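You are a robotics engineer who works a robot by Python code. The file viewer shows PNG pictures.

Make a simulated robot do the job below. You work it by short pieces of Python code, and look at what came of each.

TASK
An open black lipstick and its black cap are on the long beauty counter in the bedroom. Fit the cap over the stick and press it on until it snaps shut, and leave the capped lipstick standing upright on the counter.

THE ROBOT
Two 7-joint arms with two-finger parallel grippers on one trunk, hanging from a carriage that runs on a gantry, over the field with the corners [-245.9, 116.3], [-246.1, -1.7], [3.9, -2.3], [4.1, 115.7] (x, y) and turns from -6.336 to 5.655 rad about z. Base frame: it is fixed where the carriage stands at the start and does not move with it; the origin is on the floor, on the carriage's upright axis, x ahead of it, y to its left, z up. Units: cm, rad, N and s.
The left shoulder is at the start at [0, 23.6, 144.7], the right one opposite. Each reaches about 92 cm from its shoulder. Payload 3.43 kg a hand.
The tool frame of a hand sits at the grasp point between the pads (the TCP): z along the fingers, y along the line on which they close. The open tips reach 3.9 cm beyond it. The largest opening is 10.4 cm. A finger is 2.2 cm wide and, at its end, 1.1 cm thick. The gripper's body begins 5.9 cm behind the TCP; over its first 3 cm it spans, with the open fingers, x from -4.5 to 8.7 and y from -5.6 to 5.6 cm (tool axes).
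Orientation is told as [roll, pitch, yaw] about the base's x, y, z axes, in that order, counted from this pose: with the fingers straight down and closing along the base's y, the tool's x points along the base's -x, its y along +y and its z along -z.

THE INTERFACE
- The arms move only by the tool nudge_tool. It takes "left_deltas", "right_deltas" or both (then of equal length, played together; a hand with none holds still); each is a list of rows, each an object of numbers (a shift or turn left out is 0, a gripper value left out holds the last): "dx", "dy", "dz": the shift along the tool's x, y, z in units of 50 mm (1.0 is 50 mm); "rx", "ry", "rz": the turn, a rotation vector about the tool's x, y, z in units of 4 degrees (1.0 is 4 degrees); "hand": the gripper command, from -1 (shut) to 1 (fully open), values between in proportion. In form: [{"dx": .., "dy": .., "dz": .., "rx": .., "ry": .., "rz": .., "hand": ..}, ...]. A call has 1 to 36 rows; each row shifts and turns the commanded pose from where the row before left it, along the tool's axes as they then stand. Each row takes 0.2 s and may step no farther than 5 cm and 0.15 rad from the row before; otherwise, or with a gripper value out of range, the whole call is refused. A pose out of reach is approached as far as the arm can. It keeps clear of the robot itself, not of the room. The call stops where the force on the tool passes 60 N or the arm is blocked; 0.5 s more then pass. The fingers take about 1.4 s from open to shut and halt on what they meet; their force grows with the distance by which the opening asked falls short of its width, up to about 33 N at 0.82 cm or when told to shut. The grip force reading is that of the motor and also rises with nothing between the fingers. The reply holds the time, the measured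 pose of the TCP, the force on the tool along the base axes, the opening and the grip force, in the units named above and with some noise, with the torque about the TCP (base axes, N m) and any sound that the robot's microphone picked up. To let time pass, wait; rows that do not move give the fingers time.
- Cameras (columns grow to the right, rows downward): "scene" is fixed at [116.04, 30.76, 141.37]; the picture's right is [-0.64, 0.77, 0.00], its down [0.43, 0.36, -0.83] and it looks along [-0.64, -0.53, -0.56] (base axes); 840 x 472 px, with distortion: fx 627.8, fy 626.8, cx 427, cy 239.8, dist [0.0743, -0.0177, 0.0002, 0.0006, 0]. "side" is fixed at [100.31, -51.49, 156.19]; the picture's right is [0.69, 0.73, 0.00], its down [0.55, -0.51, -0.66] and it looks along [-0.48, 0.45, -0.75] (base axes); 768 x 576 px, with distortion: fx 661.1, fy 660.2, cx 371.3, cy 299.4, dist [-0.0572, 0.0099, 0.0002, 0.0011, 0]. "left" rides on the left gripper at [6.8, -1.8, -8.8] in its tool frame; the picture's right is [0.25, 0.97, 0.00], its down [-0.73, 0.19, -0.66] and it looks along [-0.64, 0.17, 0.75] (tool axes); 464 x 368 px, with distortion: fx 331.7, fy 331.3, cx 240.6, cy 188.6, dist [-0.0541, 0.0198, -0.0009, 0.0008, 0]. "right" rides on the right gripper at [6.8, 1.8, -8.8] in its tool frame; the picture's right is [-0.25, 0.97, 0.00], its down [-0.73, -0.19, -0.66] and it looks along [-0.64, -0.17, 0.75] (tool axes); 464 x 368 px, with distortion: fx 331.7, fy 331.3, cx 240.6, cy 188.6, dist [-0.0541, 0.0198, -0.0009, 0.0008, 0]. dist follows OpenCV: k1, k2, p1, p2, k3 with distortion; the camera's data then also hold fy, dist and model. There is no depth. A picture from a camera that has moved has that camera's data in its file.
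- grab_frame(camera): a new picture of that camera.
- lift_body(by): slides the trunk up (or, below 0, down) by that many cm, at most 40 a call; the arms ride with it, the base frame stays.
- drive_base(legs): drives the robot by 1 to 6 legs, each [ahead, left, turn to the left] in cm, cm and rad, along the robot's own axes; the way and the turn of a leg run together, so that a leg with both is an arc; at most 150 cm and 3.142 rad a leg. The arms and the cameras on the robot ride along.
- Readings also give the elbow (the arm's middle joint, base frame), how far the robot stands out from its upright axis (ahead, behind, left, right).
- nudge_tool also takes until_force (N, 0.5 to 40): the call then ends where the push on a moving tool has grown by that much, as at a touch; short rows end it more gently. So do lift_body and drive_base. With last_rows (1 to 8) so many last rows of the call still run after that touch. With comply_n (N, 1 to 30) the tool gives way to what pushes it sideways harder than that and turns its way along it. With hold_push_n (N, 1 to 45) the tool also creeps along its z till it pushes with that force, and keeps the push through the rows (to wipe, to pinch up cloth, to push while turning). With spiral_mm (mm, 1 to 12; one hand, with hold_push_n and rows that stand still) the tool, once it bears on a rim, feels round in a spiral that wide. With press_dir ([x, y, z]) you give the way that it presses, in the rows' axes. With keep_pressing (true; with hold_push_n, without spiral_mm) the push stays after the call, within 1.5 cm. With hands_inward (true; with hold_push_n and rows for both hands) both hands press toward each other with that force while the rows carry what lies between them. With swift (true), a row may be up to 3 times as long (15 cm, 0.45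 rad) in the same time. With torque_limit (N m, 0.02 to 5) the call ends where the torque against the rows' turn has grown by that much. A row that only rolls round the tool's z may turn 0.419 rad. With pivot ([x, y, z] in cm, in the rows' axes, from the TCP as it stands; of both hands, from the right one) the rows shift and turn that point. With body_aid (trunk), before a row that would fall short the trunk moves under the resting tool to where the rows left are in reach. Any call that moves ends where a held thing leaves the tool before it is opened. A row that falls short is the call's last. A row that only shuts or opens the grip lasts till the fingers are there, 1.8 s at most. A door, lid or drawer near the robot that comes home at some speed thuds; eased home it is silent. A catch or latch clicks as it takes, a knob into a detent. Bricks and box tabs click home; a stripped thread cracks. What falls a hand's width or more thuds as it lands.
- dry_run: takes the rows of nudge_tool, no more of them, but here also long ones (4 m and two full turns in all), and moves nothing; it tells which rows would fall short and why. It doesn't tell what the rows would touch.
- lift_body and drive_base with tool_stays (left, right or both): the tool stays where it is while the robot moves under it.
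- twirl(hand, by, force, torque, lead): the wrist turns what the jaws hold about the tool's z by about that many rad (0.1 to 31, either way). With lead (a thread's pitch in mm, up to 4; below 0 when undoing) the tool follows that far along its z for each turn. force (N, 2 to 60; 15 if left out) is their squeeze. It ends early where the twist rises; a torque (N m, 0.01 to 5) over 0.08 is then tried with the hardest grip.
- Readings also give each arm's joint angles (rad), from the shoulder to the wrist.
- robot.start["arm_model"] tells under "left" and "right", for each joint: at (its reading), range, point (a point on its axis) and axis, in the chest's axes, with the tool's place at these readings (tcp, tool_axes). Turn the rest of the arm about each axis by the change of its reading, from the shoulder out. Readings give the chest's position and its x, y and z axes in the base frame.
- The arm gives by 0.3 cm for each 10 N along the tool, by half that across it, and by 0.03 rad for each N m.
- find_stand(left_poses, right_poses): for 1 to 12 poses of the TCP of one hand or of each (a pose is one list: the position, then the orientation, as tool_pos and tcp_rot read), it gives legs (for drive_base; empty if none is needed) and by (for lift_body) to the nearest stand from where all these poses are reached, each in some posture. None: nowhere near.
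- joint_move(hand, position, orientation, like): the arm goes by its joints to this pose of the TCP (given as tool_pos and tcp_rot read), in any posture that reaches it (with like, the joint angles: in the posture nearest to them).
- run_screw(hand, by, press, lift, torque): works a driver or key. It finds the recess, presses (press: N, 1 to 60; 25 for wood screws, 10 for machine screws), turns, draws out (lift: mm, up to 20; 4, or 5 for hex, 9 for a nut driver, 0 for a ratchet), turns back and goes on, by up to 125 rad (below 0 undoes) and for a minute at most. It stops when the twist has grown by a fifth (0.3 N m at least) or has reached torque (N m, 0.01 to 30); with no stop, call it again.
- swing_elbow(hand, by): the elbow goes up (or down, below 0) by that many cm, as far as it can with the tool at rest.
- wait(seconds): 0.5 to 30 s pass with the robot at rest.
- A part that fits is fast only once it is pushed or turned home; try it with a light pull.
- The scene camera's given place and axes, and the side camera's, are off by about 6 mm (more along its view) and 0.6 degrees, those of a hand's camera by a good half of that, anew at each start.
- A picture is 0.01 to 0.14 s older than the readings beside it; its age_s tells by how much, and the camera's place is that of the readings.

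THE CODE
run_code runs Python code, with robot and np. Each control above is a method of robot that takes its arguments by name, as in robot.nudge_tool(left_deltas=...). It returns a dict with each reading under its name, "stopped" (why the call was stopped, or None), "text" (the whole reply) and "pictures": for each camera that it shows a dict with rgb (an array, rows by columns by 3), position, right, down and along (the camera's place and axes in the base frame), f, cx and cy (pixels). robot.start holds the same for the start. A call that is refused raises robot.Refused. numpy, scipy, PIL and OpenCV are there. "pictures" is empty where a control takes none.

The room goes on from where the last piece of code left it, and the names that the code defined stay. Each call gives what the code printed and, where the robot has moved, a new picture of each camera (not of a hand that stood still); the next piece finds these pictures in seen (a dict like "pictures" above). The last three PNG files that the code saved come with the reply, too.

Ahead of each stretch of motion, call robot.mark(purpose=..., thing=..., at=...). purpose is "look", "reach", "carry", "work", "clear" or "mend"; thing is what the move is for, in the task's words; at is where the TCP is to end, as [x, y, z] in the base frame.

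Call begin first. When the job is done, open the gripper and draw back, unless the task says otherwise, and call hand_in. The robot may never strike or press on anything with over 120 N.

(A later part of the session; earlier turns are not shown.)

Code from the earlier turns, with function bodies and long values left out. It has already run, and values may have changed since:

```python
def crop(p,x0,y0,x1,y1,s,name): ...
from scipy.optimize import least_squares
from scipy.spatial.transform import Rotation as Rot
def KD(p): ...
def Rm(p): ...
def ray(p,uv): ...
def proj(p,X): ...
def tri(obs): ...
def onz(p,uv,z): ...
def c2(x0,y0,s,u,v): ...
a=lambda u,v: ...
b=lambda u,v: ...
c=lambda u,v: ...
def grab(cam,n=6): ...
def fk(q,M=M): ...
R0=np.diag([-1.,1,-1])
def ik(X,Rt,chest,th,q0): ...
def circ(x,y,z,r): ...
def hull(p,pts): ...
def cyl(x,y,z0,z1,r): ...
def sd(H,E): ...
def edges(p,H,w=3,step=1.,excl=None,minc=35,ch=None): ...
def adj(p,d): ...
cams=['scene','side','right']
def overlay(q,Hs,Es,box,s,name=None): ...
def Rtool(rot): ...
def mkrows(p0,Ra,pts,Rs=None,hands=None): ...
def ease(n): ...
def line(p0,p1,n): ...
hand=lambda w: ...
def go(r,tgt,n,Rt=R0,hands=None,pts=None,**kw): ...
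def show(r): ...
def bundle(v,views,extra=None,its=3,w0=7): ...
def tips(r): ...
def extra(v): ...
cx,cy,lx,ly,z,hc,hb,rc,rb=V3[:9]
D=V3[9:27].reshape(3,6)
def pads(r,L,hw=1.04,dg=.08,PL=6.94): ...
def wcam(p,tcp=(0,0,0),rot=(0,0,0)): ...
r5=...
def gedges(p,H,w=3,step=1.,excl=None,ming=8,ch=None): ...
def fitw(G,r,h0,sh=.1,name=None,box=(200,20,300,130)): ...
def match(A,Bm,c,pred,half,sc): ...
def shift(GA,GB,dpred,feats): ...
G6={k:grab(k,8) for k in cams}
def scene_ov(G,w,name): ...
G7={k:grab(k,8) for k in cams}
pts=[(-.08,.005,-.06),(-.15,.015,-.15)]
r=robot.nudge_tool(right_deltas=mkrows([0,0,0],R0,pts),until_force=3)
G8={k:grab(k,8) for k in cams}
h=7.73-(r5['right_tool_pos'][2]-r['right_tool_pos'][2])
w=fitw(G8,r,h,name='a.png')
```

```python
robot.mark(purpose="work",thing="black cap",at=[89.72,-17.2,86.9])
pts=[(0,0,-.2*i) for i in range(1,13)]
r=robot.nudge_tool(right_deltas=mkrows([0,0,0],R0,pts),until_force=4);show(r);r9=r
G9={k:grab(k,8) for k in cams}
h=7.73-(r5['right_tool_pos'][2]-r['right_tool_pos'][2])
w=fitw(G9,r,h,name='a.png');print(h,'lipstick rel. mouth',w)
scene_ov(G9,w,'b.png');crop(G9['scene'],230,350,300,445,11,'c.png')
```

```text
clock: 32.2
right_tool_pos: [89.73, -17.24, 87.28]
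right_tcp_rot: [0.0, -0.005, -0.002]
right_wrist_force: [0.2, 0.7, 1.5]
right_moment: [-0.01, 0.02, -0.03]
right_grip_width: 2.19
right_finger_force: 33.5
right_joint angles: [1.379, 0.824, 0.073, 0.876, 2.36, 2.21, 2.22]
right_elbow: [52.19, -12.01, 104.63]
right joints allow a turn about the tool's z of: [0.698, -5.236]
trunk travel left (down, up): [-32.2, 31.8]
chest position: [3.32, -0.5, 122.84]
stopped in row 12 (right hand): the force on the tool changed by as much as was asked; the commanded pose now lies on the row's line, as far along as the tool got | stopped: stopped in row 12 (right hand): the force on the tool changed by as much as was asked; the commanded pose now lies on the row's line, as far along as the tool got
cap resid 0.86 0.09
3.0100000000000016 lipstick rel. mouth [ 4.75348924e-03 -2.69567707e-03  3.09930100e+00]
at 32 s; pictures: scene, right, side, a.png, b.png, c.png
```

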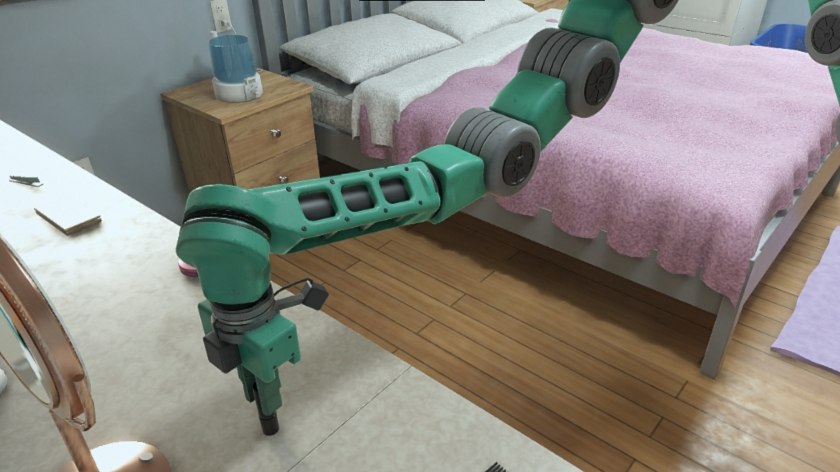

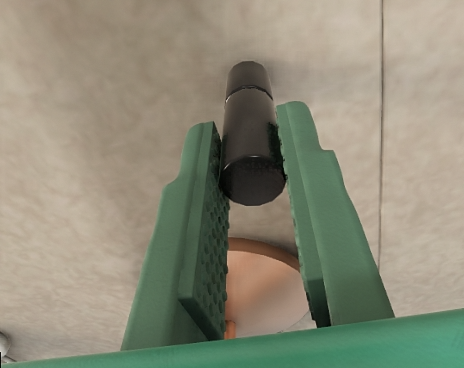

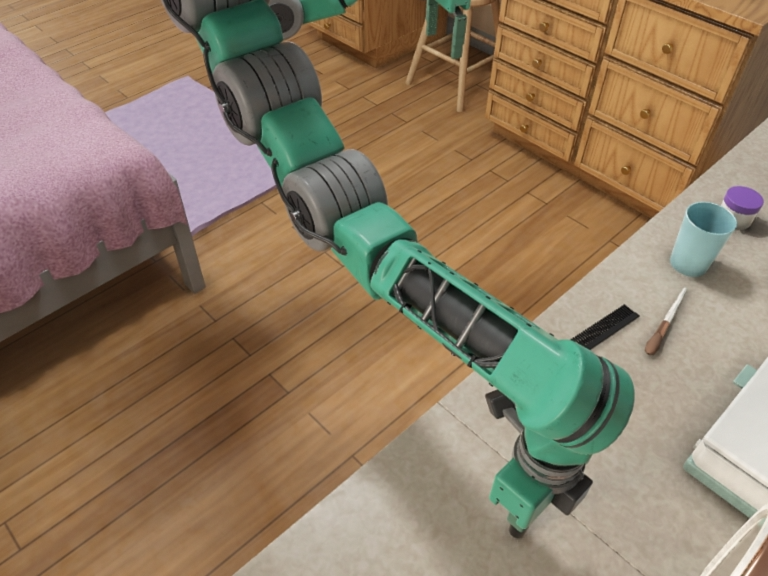

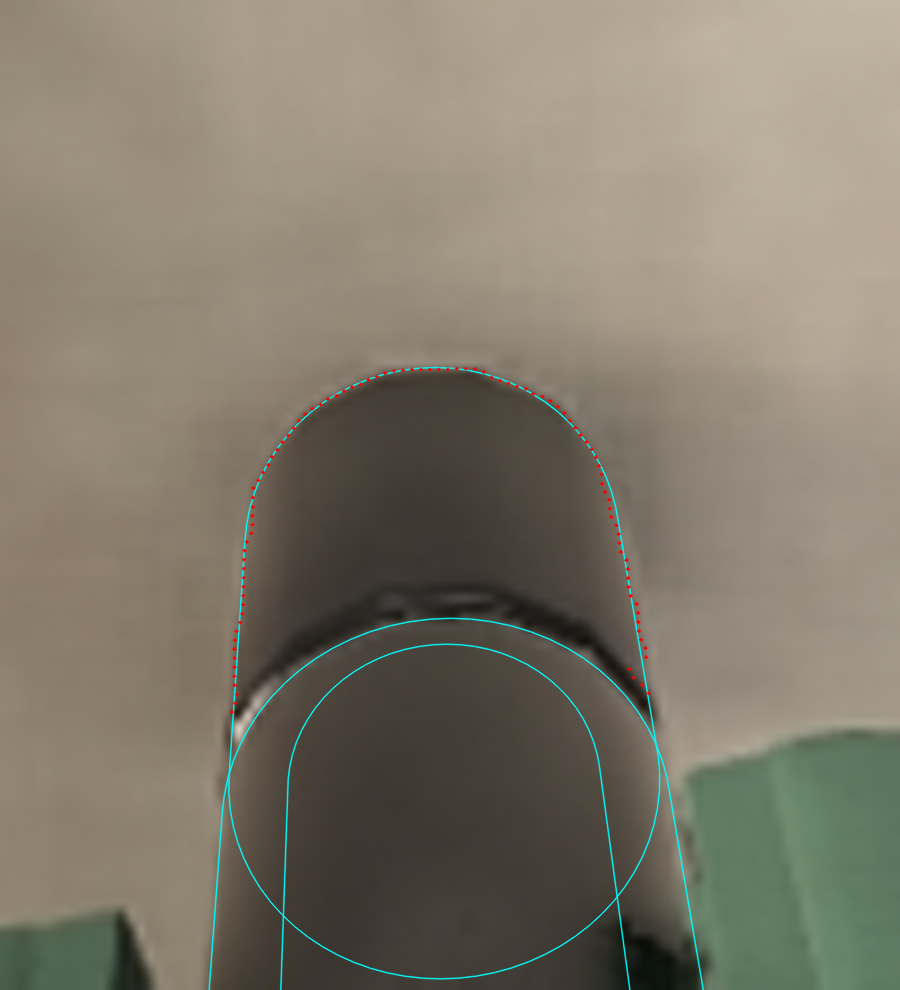

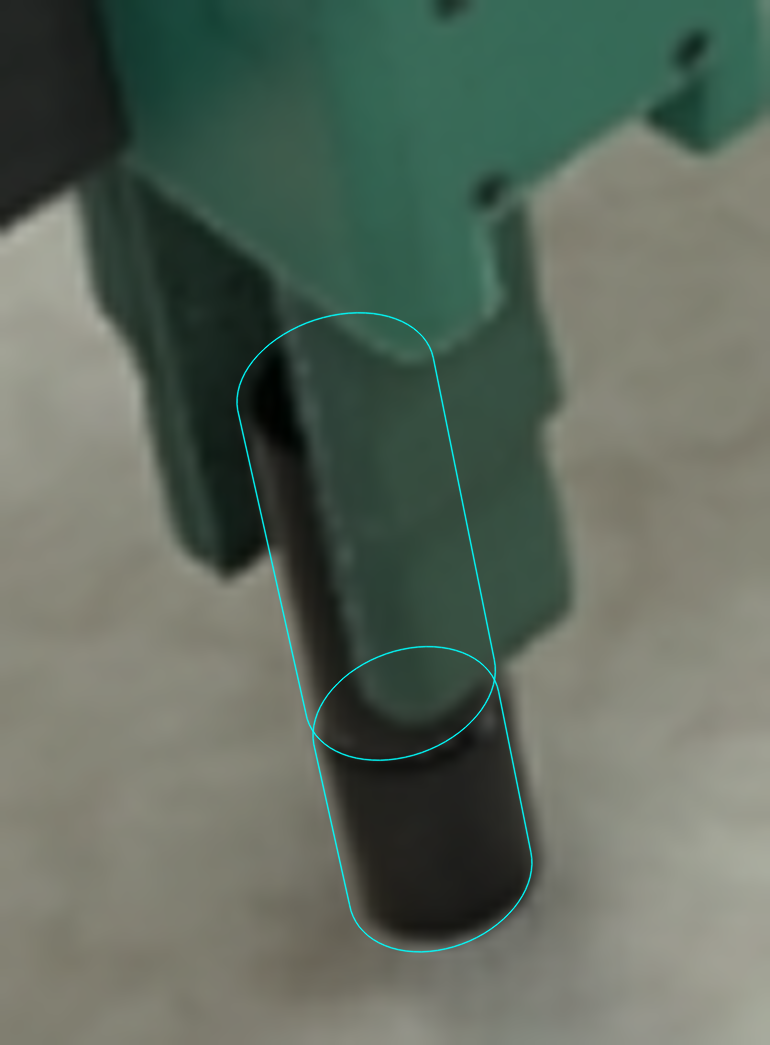

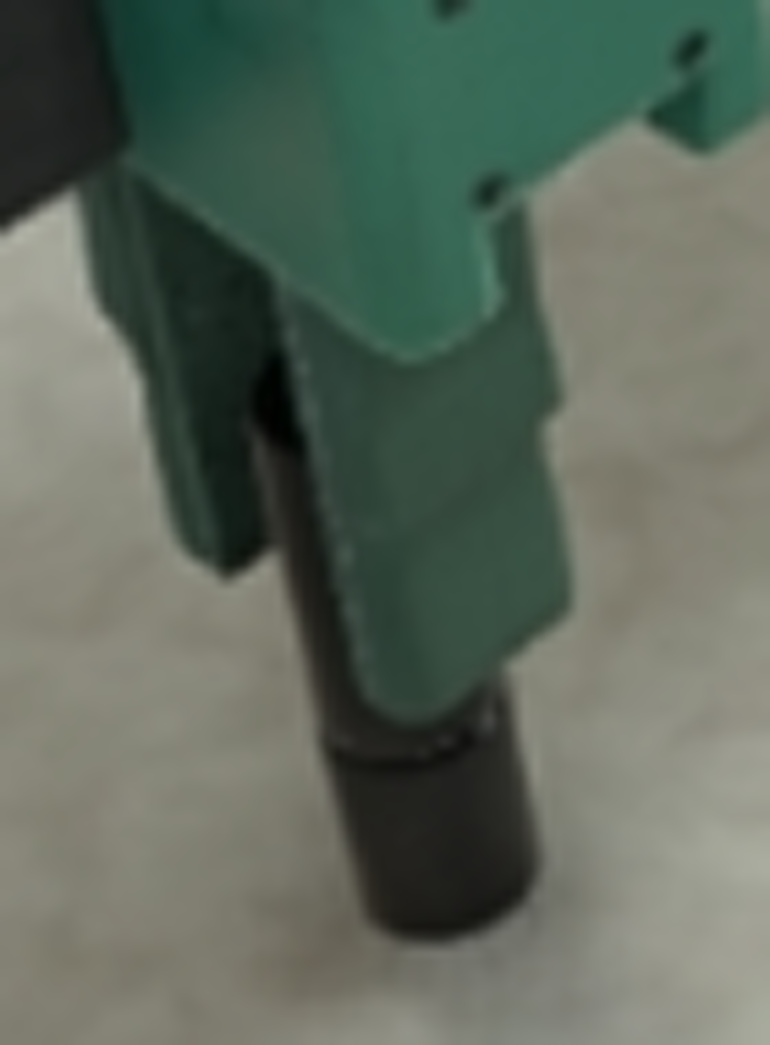

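```python
robot.mark(purpose="work",thing="black cap",at=[89.72,-17.2,86.9])
pts=[(0,0,-.1*i) for i in range(1,15)]
r=robot.nudge_tool(right_deltas=mkrows([0,0,0],R0,pts),until_force=22);show(r);r10=r
G10={k:grab(k,8) for k in cams}
crop(G10['right'],200,40,300,215,6,'a.png');crop(G10['scene'],230,350,300,445,11,'c.png')
```

```text
clock: 35.5
right_tool_pos: [90.02, -17.41, 87.06]
right_tcp_rot: [0.002, -0.007, -0.001]
right_wrist_force: [-6.2, 1.1, 21.5]
right_moment: [0.08, 0.38, 0.01]
right_grip_width: 2.19
right_finger_force: 32.7
right_joint angles: [1.381, 0.84, 0.063, 0.859, 2.377, 2.183, 2.238]
right_elbow: [52.51, -12.14, 104.88]
right joints allow a turn about the tool's z of: [0.698, -5.411]
trunk travel left (down, up): [-32.2, 31.8]
chest position: [3.57, -0.53, 122.82]
heard: snap | stopped: None
at 36 s; pictures: scene, right, side, a.png, c.png
```

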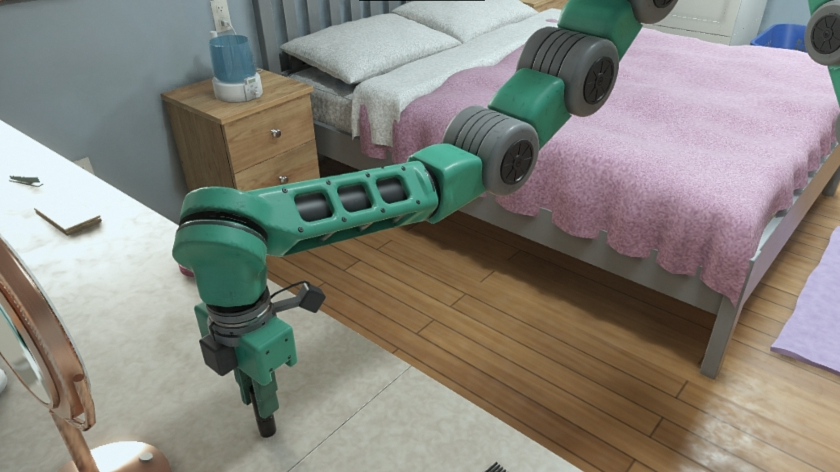

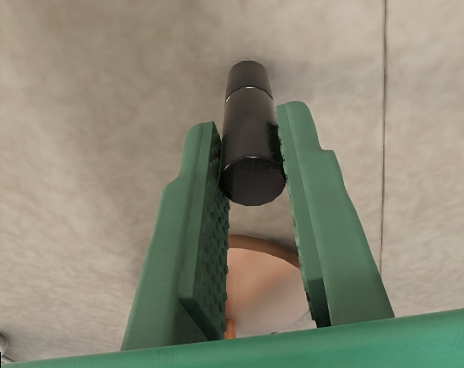

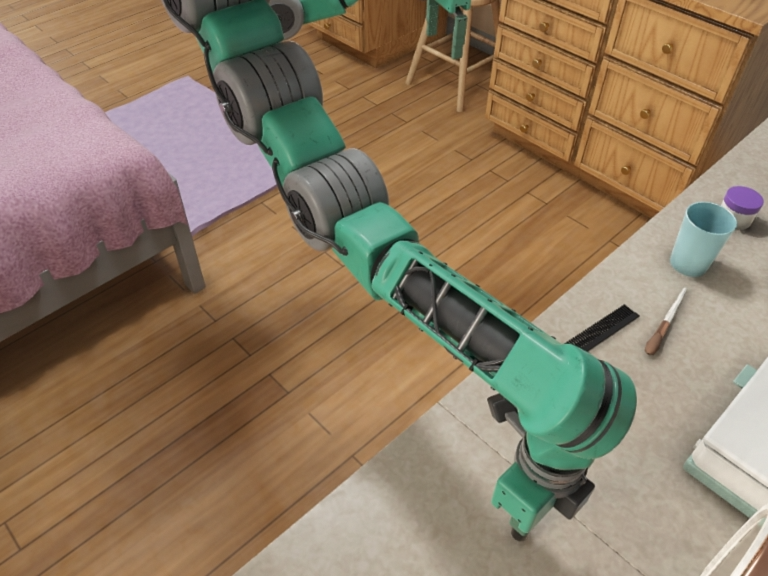

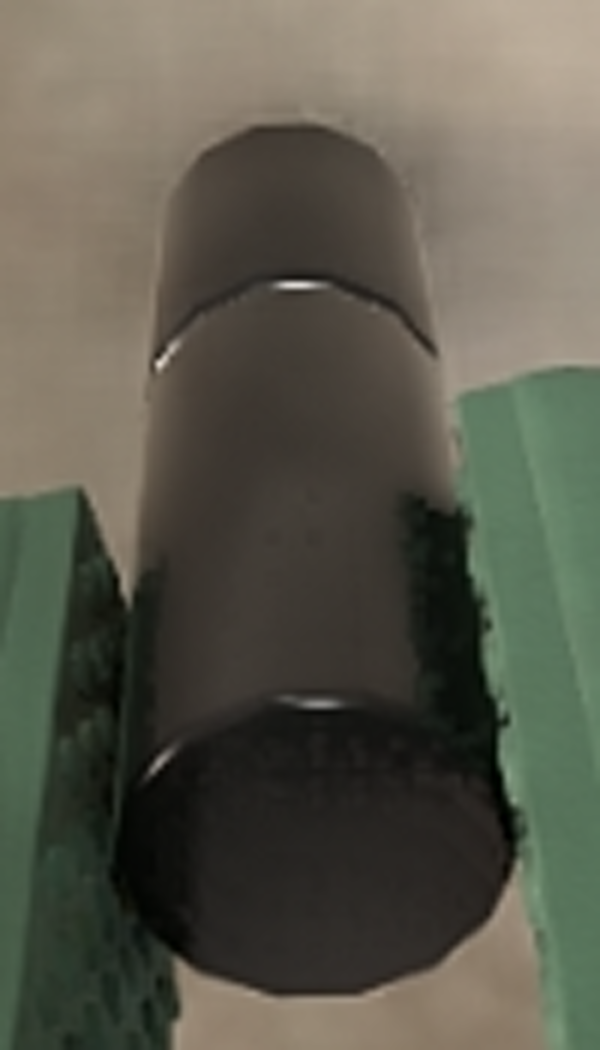

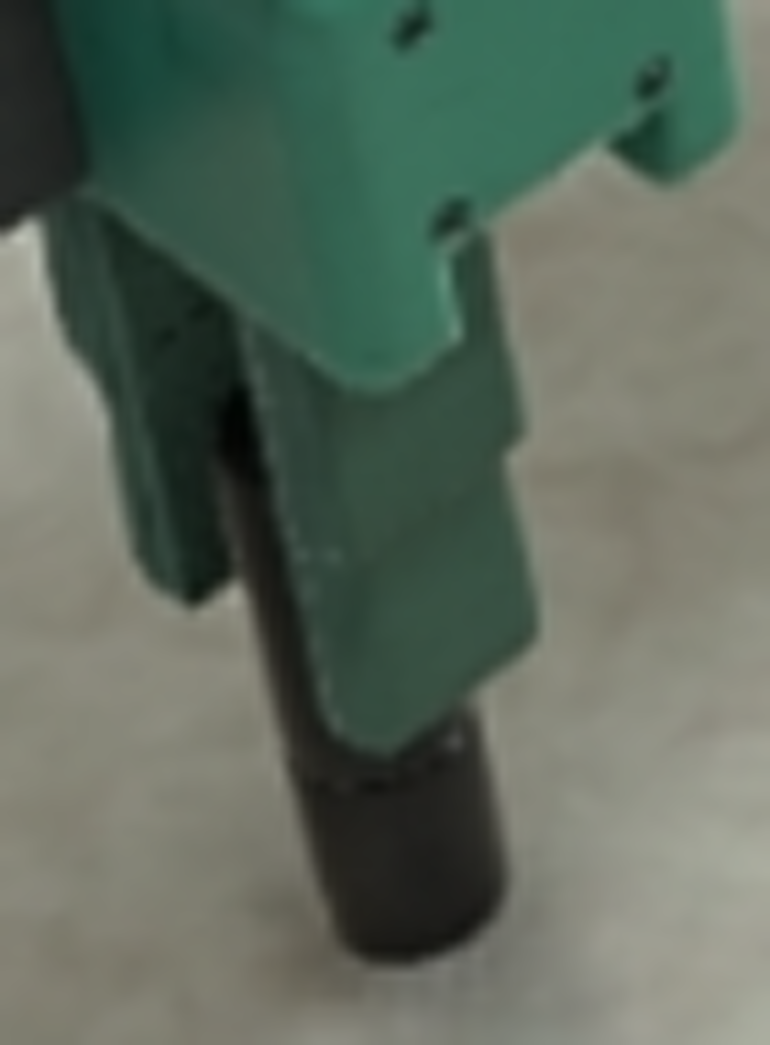

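```python
robot.mark(purpose="work",thing="black cap",at=[89.75,-17.25,87.9])
r=robot.nudge_tool(right_deltas=mkrows([0,0,0],R0,line([0,0,0],[0,0,2.0],6)));show(r);r11=r
G11={k:grab(k,8) for k in cams}
def fit_all(G,r,name):
    q=adj(wcam(G['right'],rot=r['right_tcp_rot']),D[2])
    mod=lambda w:Rot.from_euler('xy',w[3:5]).apply(cyl(0,0,-w[5],0,1.018))+w[:3]
    w=np.array([-.057,.01,.42,0,0,7.2])
    for it in range(3):
        E=gedges(q,hull(q,mod(w)),w=4 if it==0 else 2.5,excl=lambda a:112<a[1]<190)
        s=least_squares(lambda w:np.r_[sd(hull(q,mod(w)),E)/.7,(w[5]-7.2)/.05,(w[2]-.43)/.05],w,loss='soft_l1');w=s.x
    overlay(q,[hull(q,mod(w))],[],(200,40,300,215),6,name);return w.round(3)
W=fit_all(G11,r,'a.png');print(W)
crop(G11['scene'],230,350,300,445,11,'c.png')
```

```text
clock: 37.1
right_tool_pos: [89.54, -17.28, 87.85]
right_tcp_rot: [0.0, -0.006, 0.0]
right_wrist_force: [0.6, 0.1, 0.3]
right_moment: [-0.03, -0.01, -0.03]
right_grip_width: 2.19
right_finger_force: 33.1
right_joint angles: [1.381, 0.815, 0.087, 0.887, 2.346, 2.232, 2.204]
right_elbow: [51.77, -11.93, 104.77]
right joints allow a turn about the tool's z of: [0.698, -5.236]
trunk travel left (down, up): [-32.2, 31.8]
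chest position: [3.43, -0.43, 122.82] | stopped: None
[-1.900e-02 -8.000e-03  4.120e-01  5.000e-03  1.400e-02  7.287e+00]
at 37 s; pictures: scene, right, side, a.png, c.png
```

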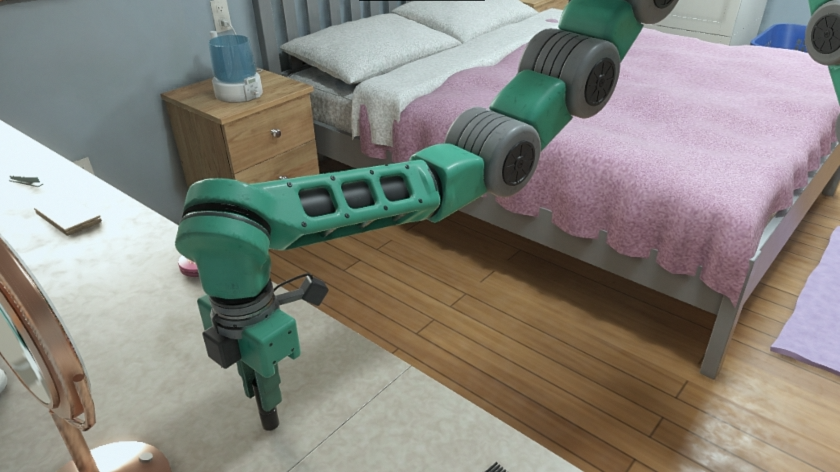

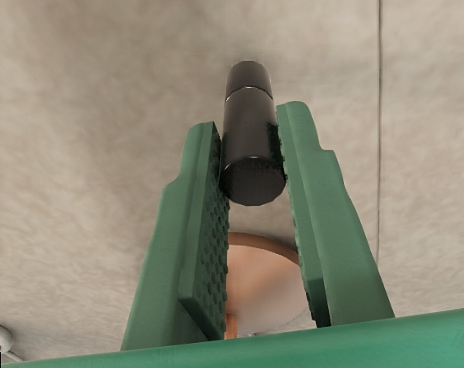

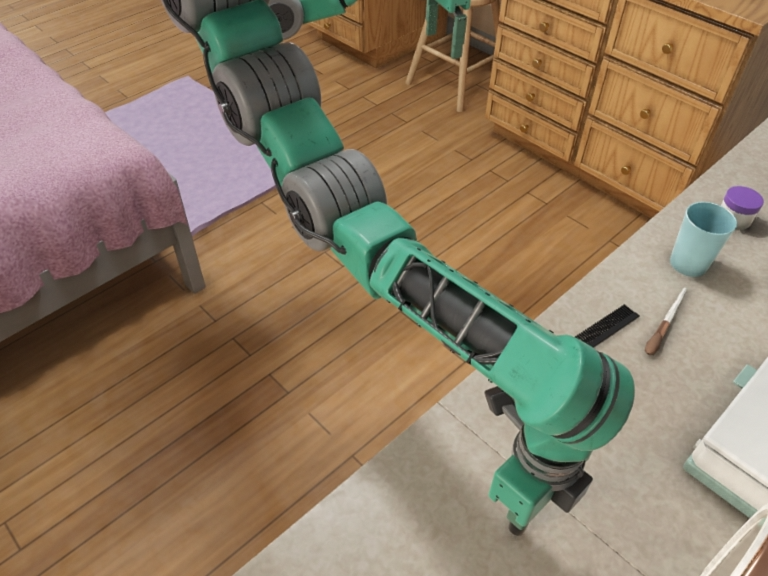

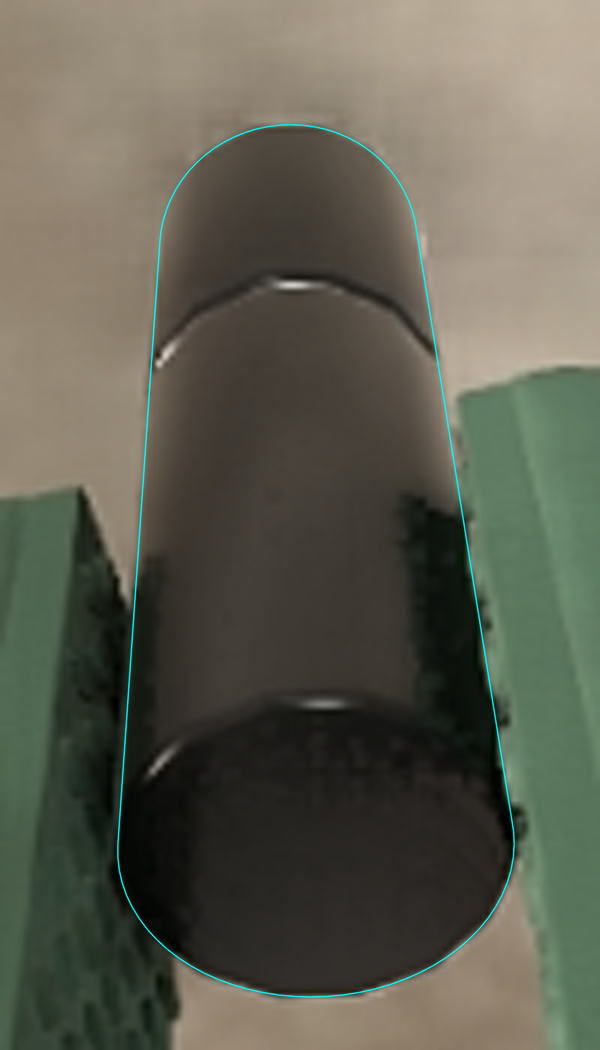

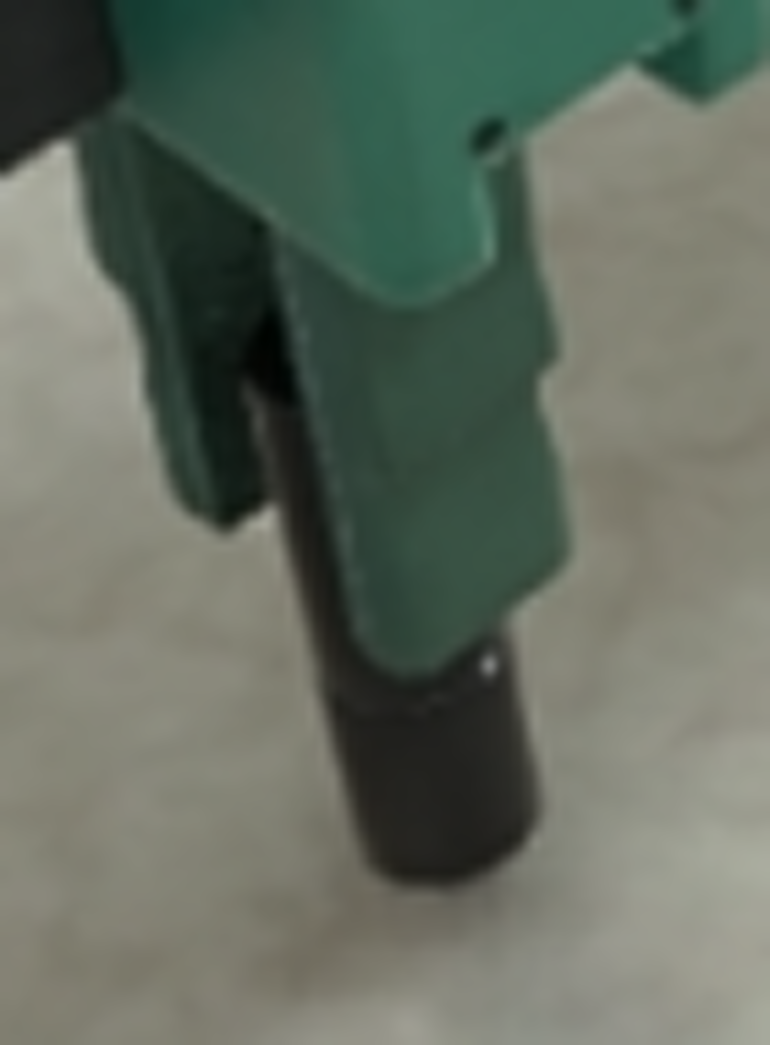

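```python
robot.mark(purpose="carry",thing="capped lipstick",at=[89.7,-17.28,87.05])
pts=[(0,0,-d) for d in(.25,.5,.65,.75,.85,.95,1.05,1.15)]
r=robot.nudge_tool(right_deltas=mkrows([0,0,0],R0,pts),until_force=2);show(r);r12=r
G12={k:grab(k,4) for k in cams}
crop(G12['scene'],230,350,300,445,11,'c.png')
```

```text
clock: 38.7
right_tool_pos: [89.65, -17.2, 87.05]
right_tcp_rot: [0.0, -0.006, 0.0]
right_wrist_force: [-0.4, 0.0, 0.5]
right_moment: [-0.01, -0.02, 0.04]
right_grip_width: 2.19
right_finger_force: 33.0
right_joint angles: [1.381, 0.822, 0.075, 0.874, 2.363, 2.204, 2.224]
right_elbow: [52.29, -11.85, 104.89]
right joints allow a turn about the tool's z of: [0.698, -5.236]
trunk travel left (down, up): [-32.2, 31.8]
chest position: [3.44, -0.43, 122.82]
stopped in row 6 (right hand): the force on the tool changed by as much as was asked; the commanded pose now lies on the row's line, as far along as the tool got | stopped: stopped in row 6 (right hand): the force on the tool changed by as much as was asked; the commanded pose now lies on the row's line, as far along as the tool got
at 39 s; pictures: scene, right, side, c.png
```

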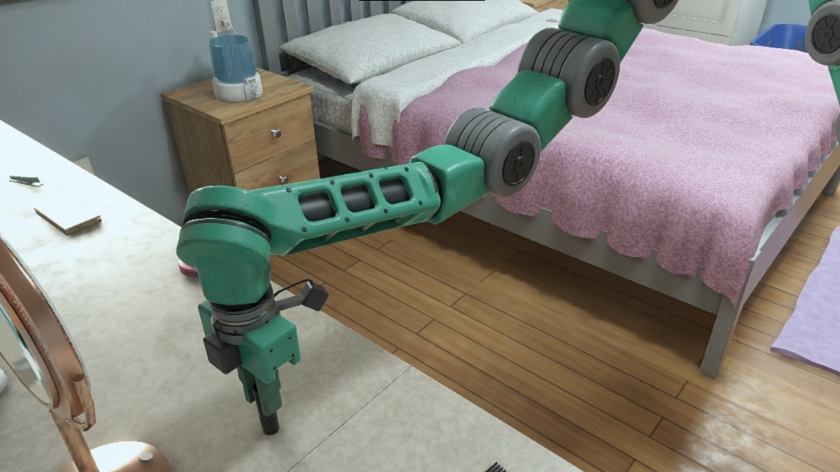

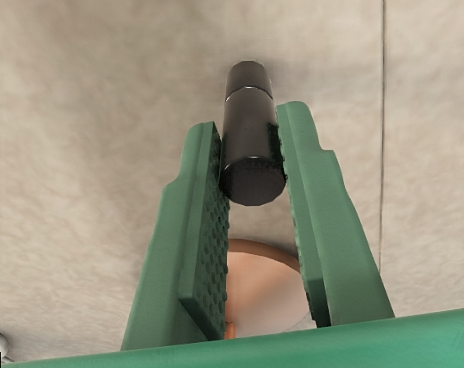

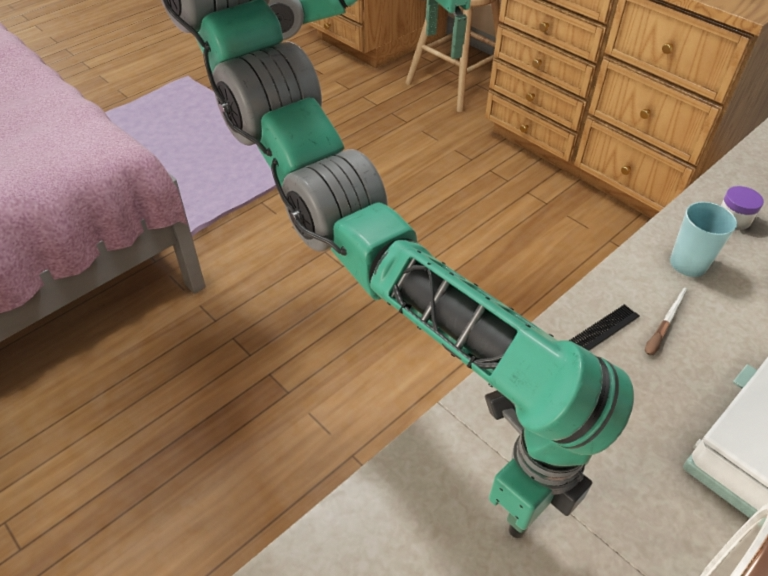

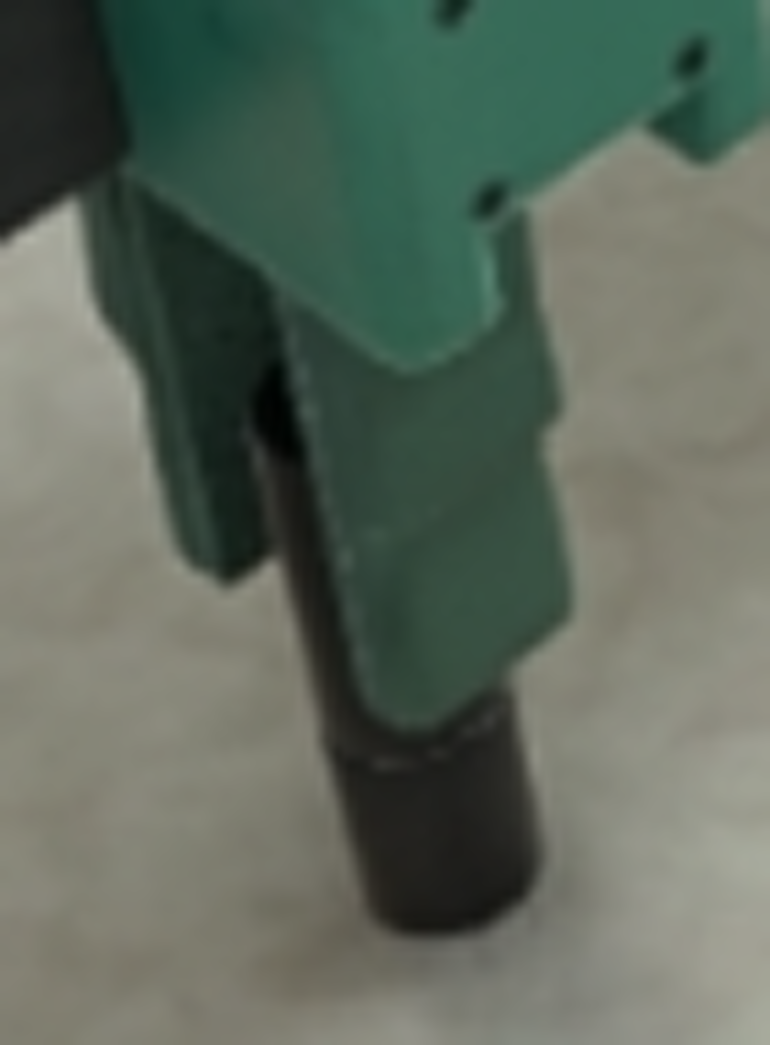

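```python
B=np.array([[0,0,0],[0,0,8],[-4,.4,10],[-12,1.2,10.5]]);t=ease(10)[:,None]
pts=list((1-t)**3*B[0]+3*(1-t)**2*t*B[1]+3*(1-t)*t**2*B[2]+t**3*B[3])
rows=[{'hand':hand(4.5)}]+mkrows([0,0,0],R0,pts,hands=[1]*10)
d=robot.dry_run(right_deltas=rows)['text'];print(d)
if 'every row' in d:
    robot.mark(purpose="clear",thing="capped lipstick",at=[77.7,-16.0,97.5])
    r=robot.nudge_tool(right_deltas=rows);show(r)
    G13={k:grab(k,8) for k in cams}
    crop(G13['scene'],230,365,300,445,10,'a.png');crop(G13['side'],490,485,560,550,10,'b.png');crop(G13['right'],190,120,330,270,6,'c.png')
```

```text
every row is in reach
clock: 42.0
right_tool_pos: [77.68, -16.07, 97.62]
right_tcp_rot: [-0.001, -0.003, -0.005]
right_wrist_force: [-0.9, 0.0, 0.3]
right_moment: [-0.02, 0.01, -0.01]
right_grip_width: 10.37
right_finger_force: 0.1
right_joint angles: [1.389, 0.073, 1.119, 0.873, 1.84, 2.869, 1.691]
right_elbow: [43.08, -10.98, 104.57]
right joints allow a turn about the tool's z of: [1.222, -5.061]
trunk travel left (down, up): [-32.2, 31.8]
chest position: [3.37, -0.48, 123.08] | stopped: None
at 42 s; pictures: scene, right, side, a.png, b.png, c.png
```

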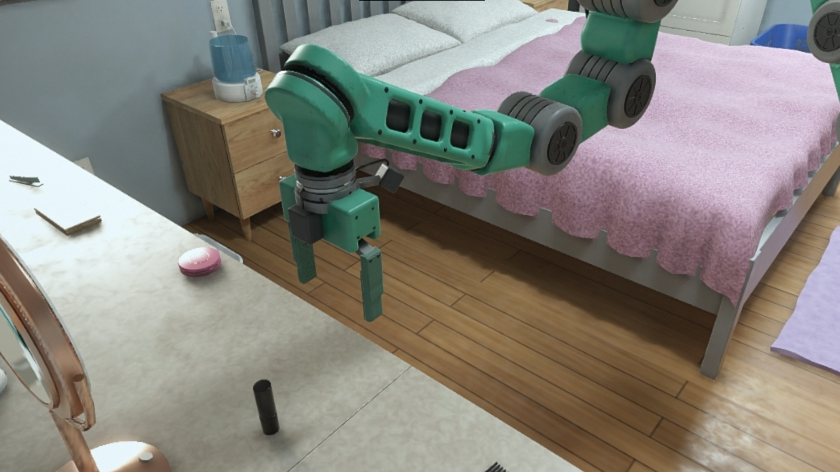

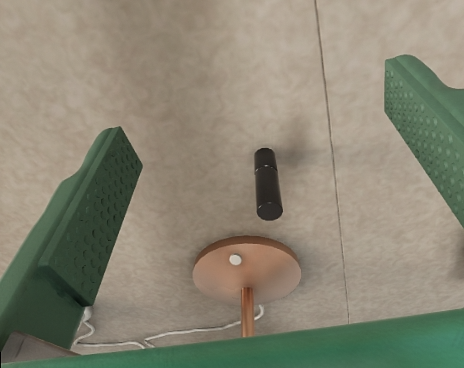

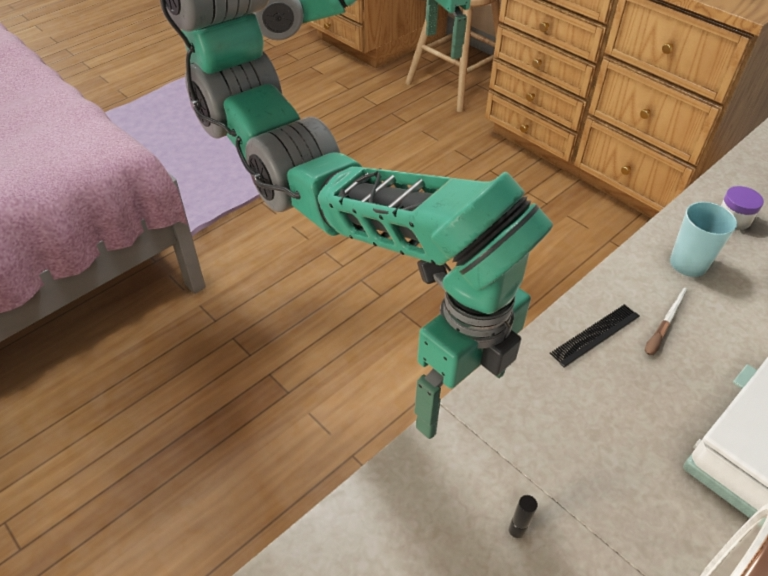

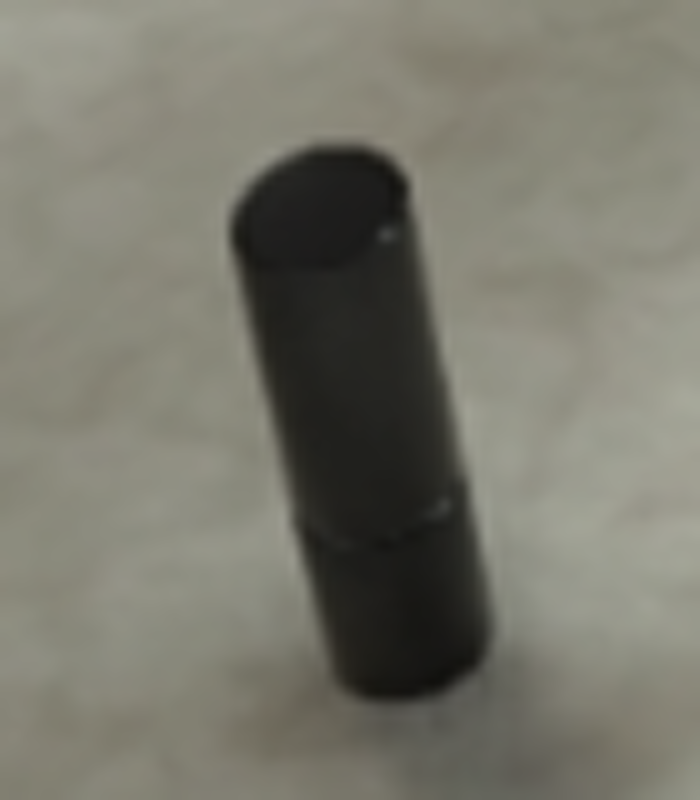

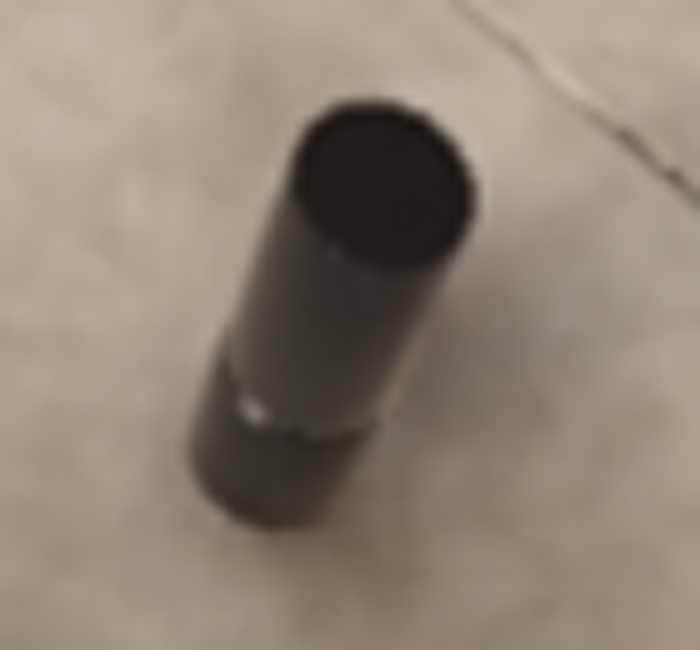

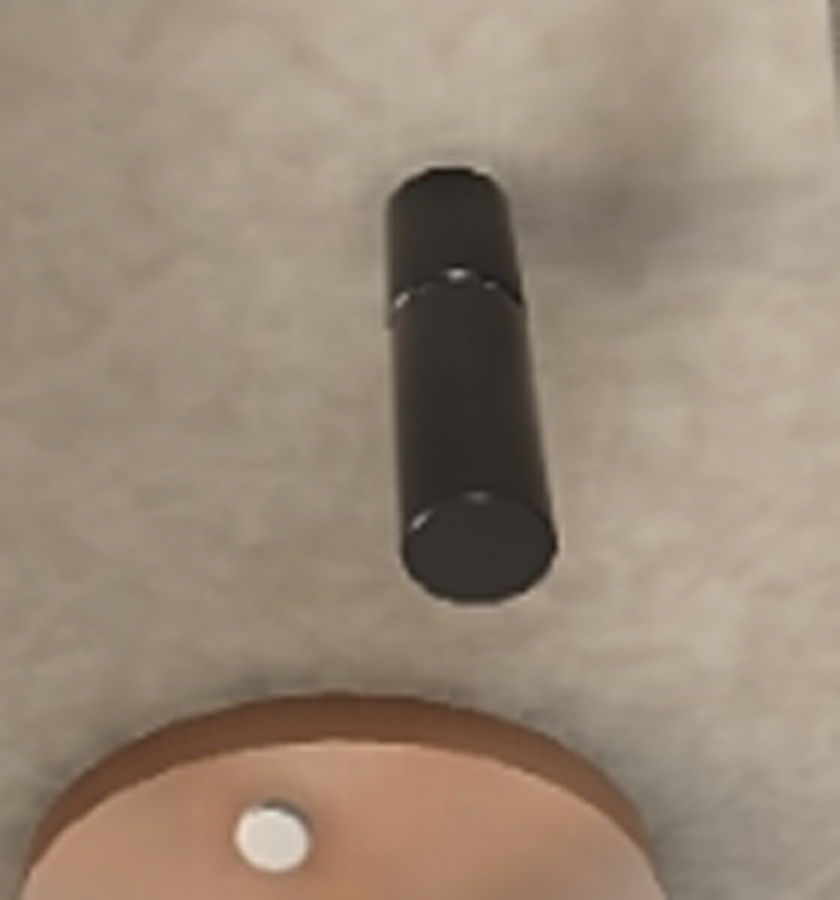

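Request:
hand_in()

```text
Handed in.
```

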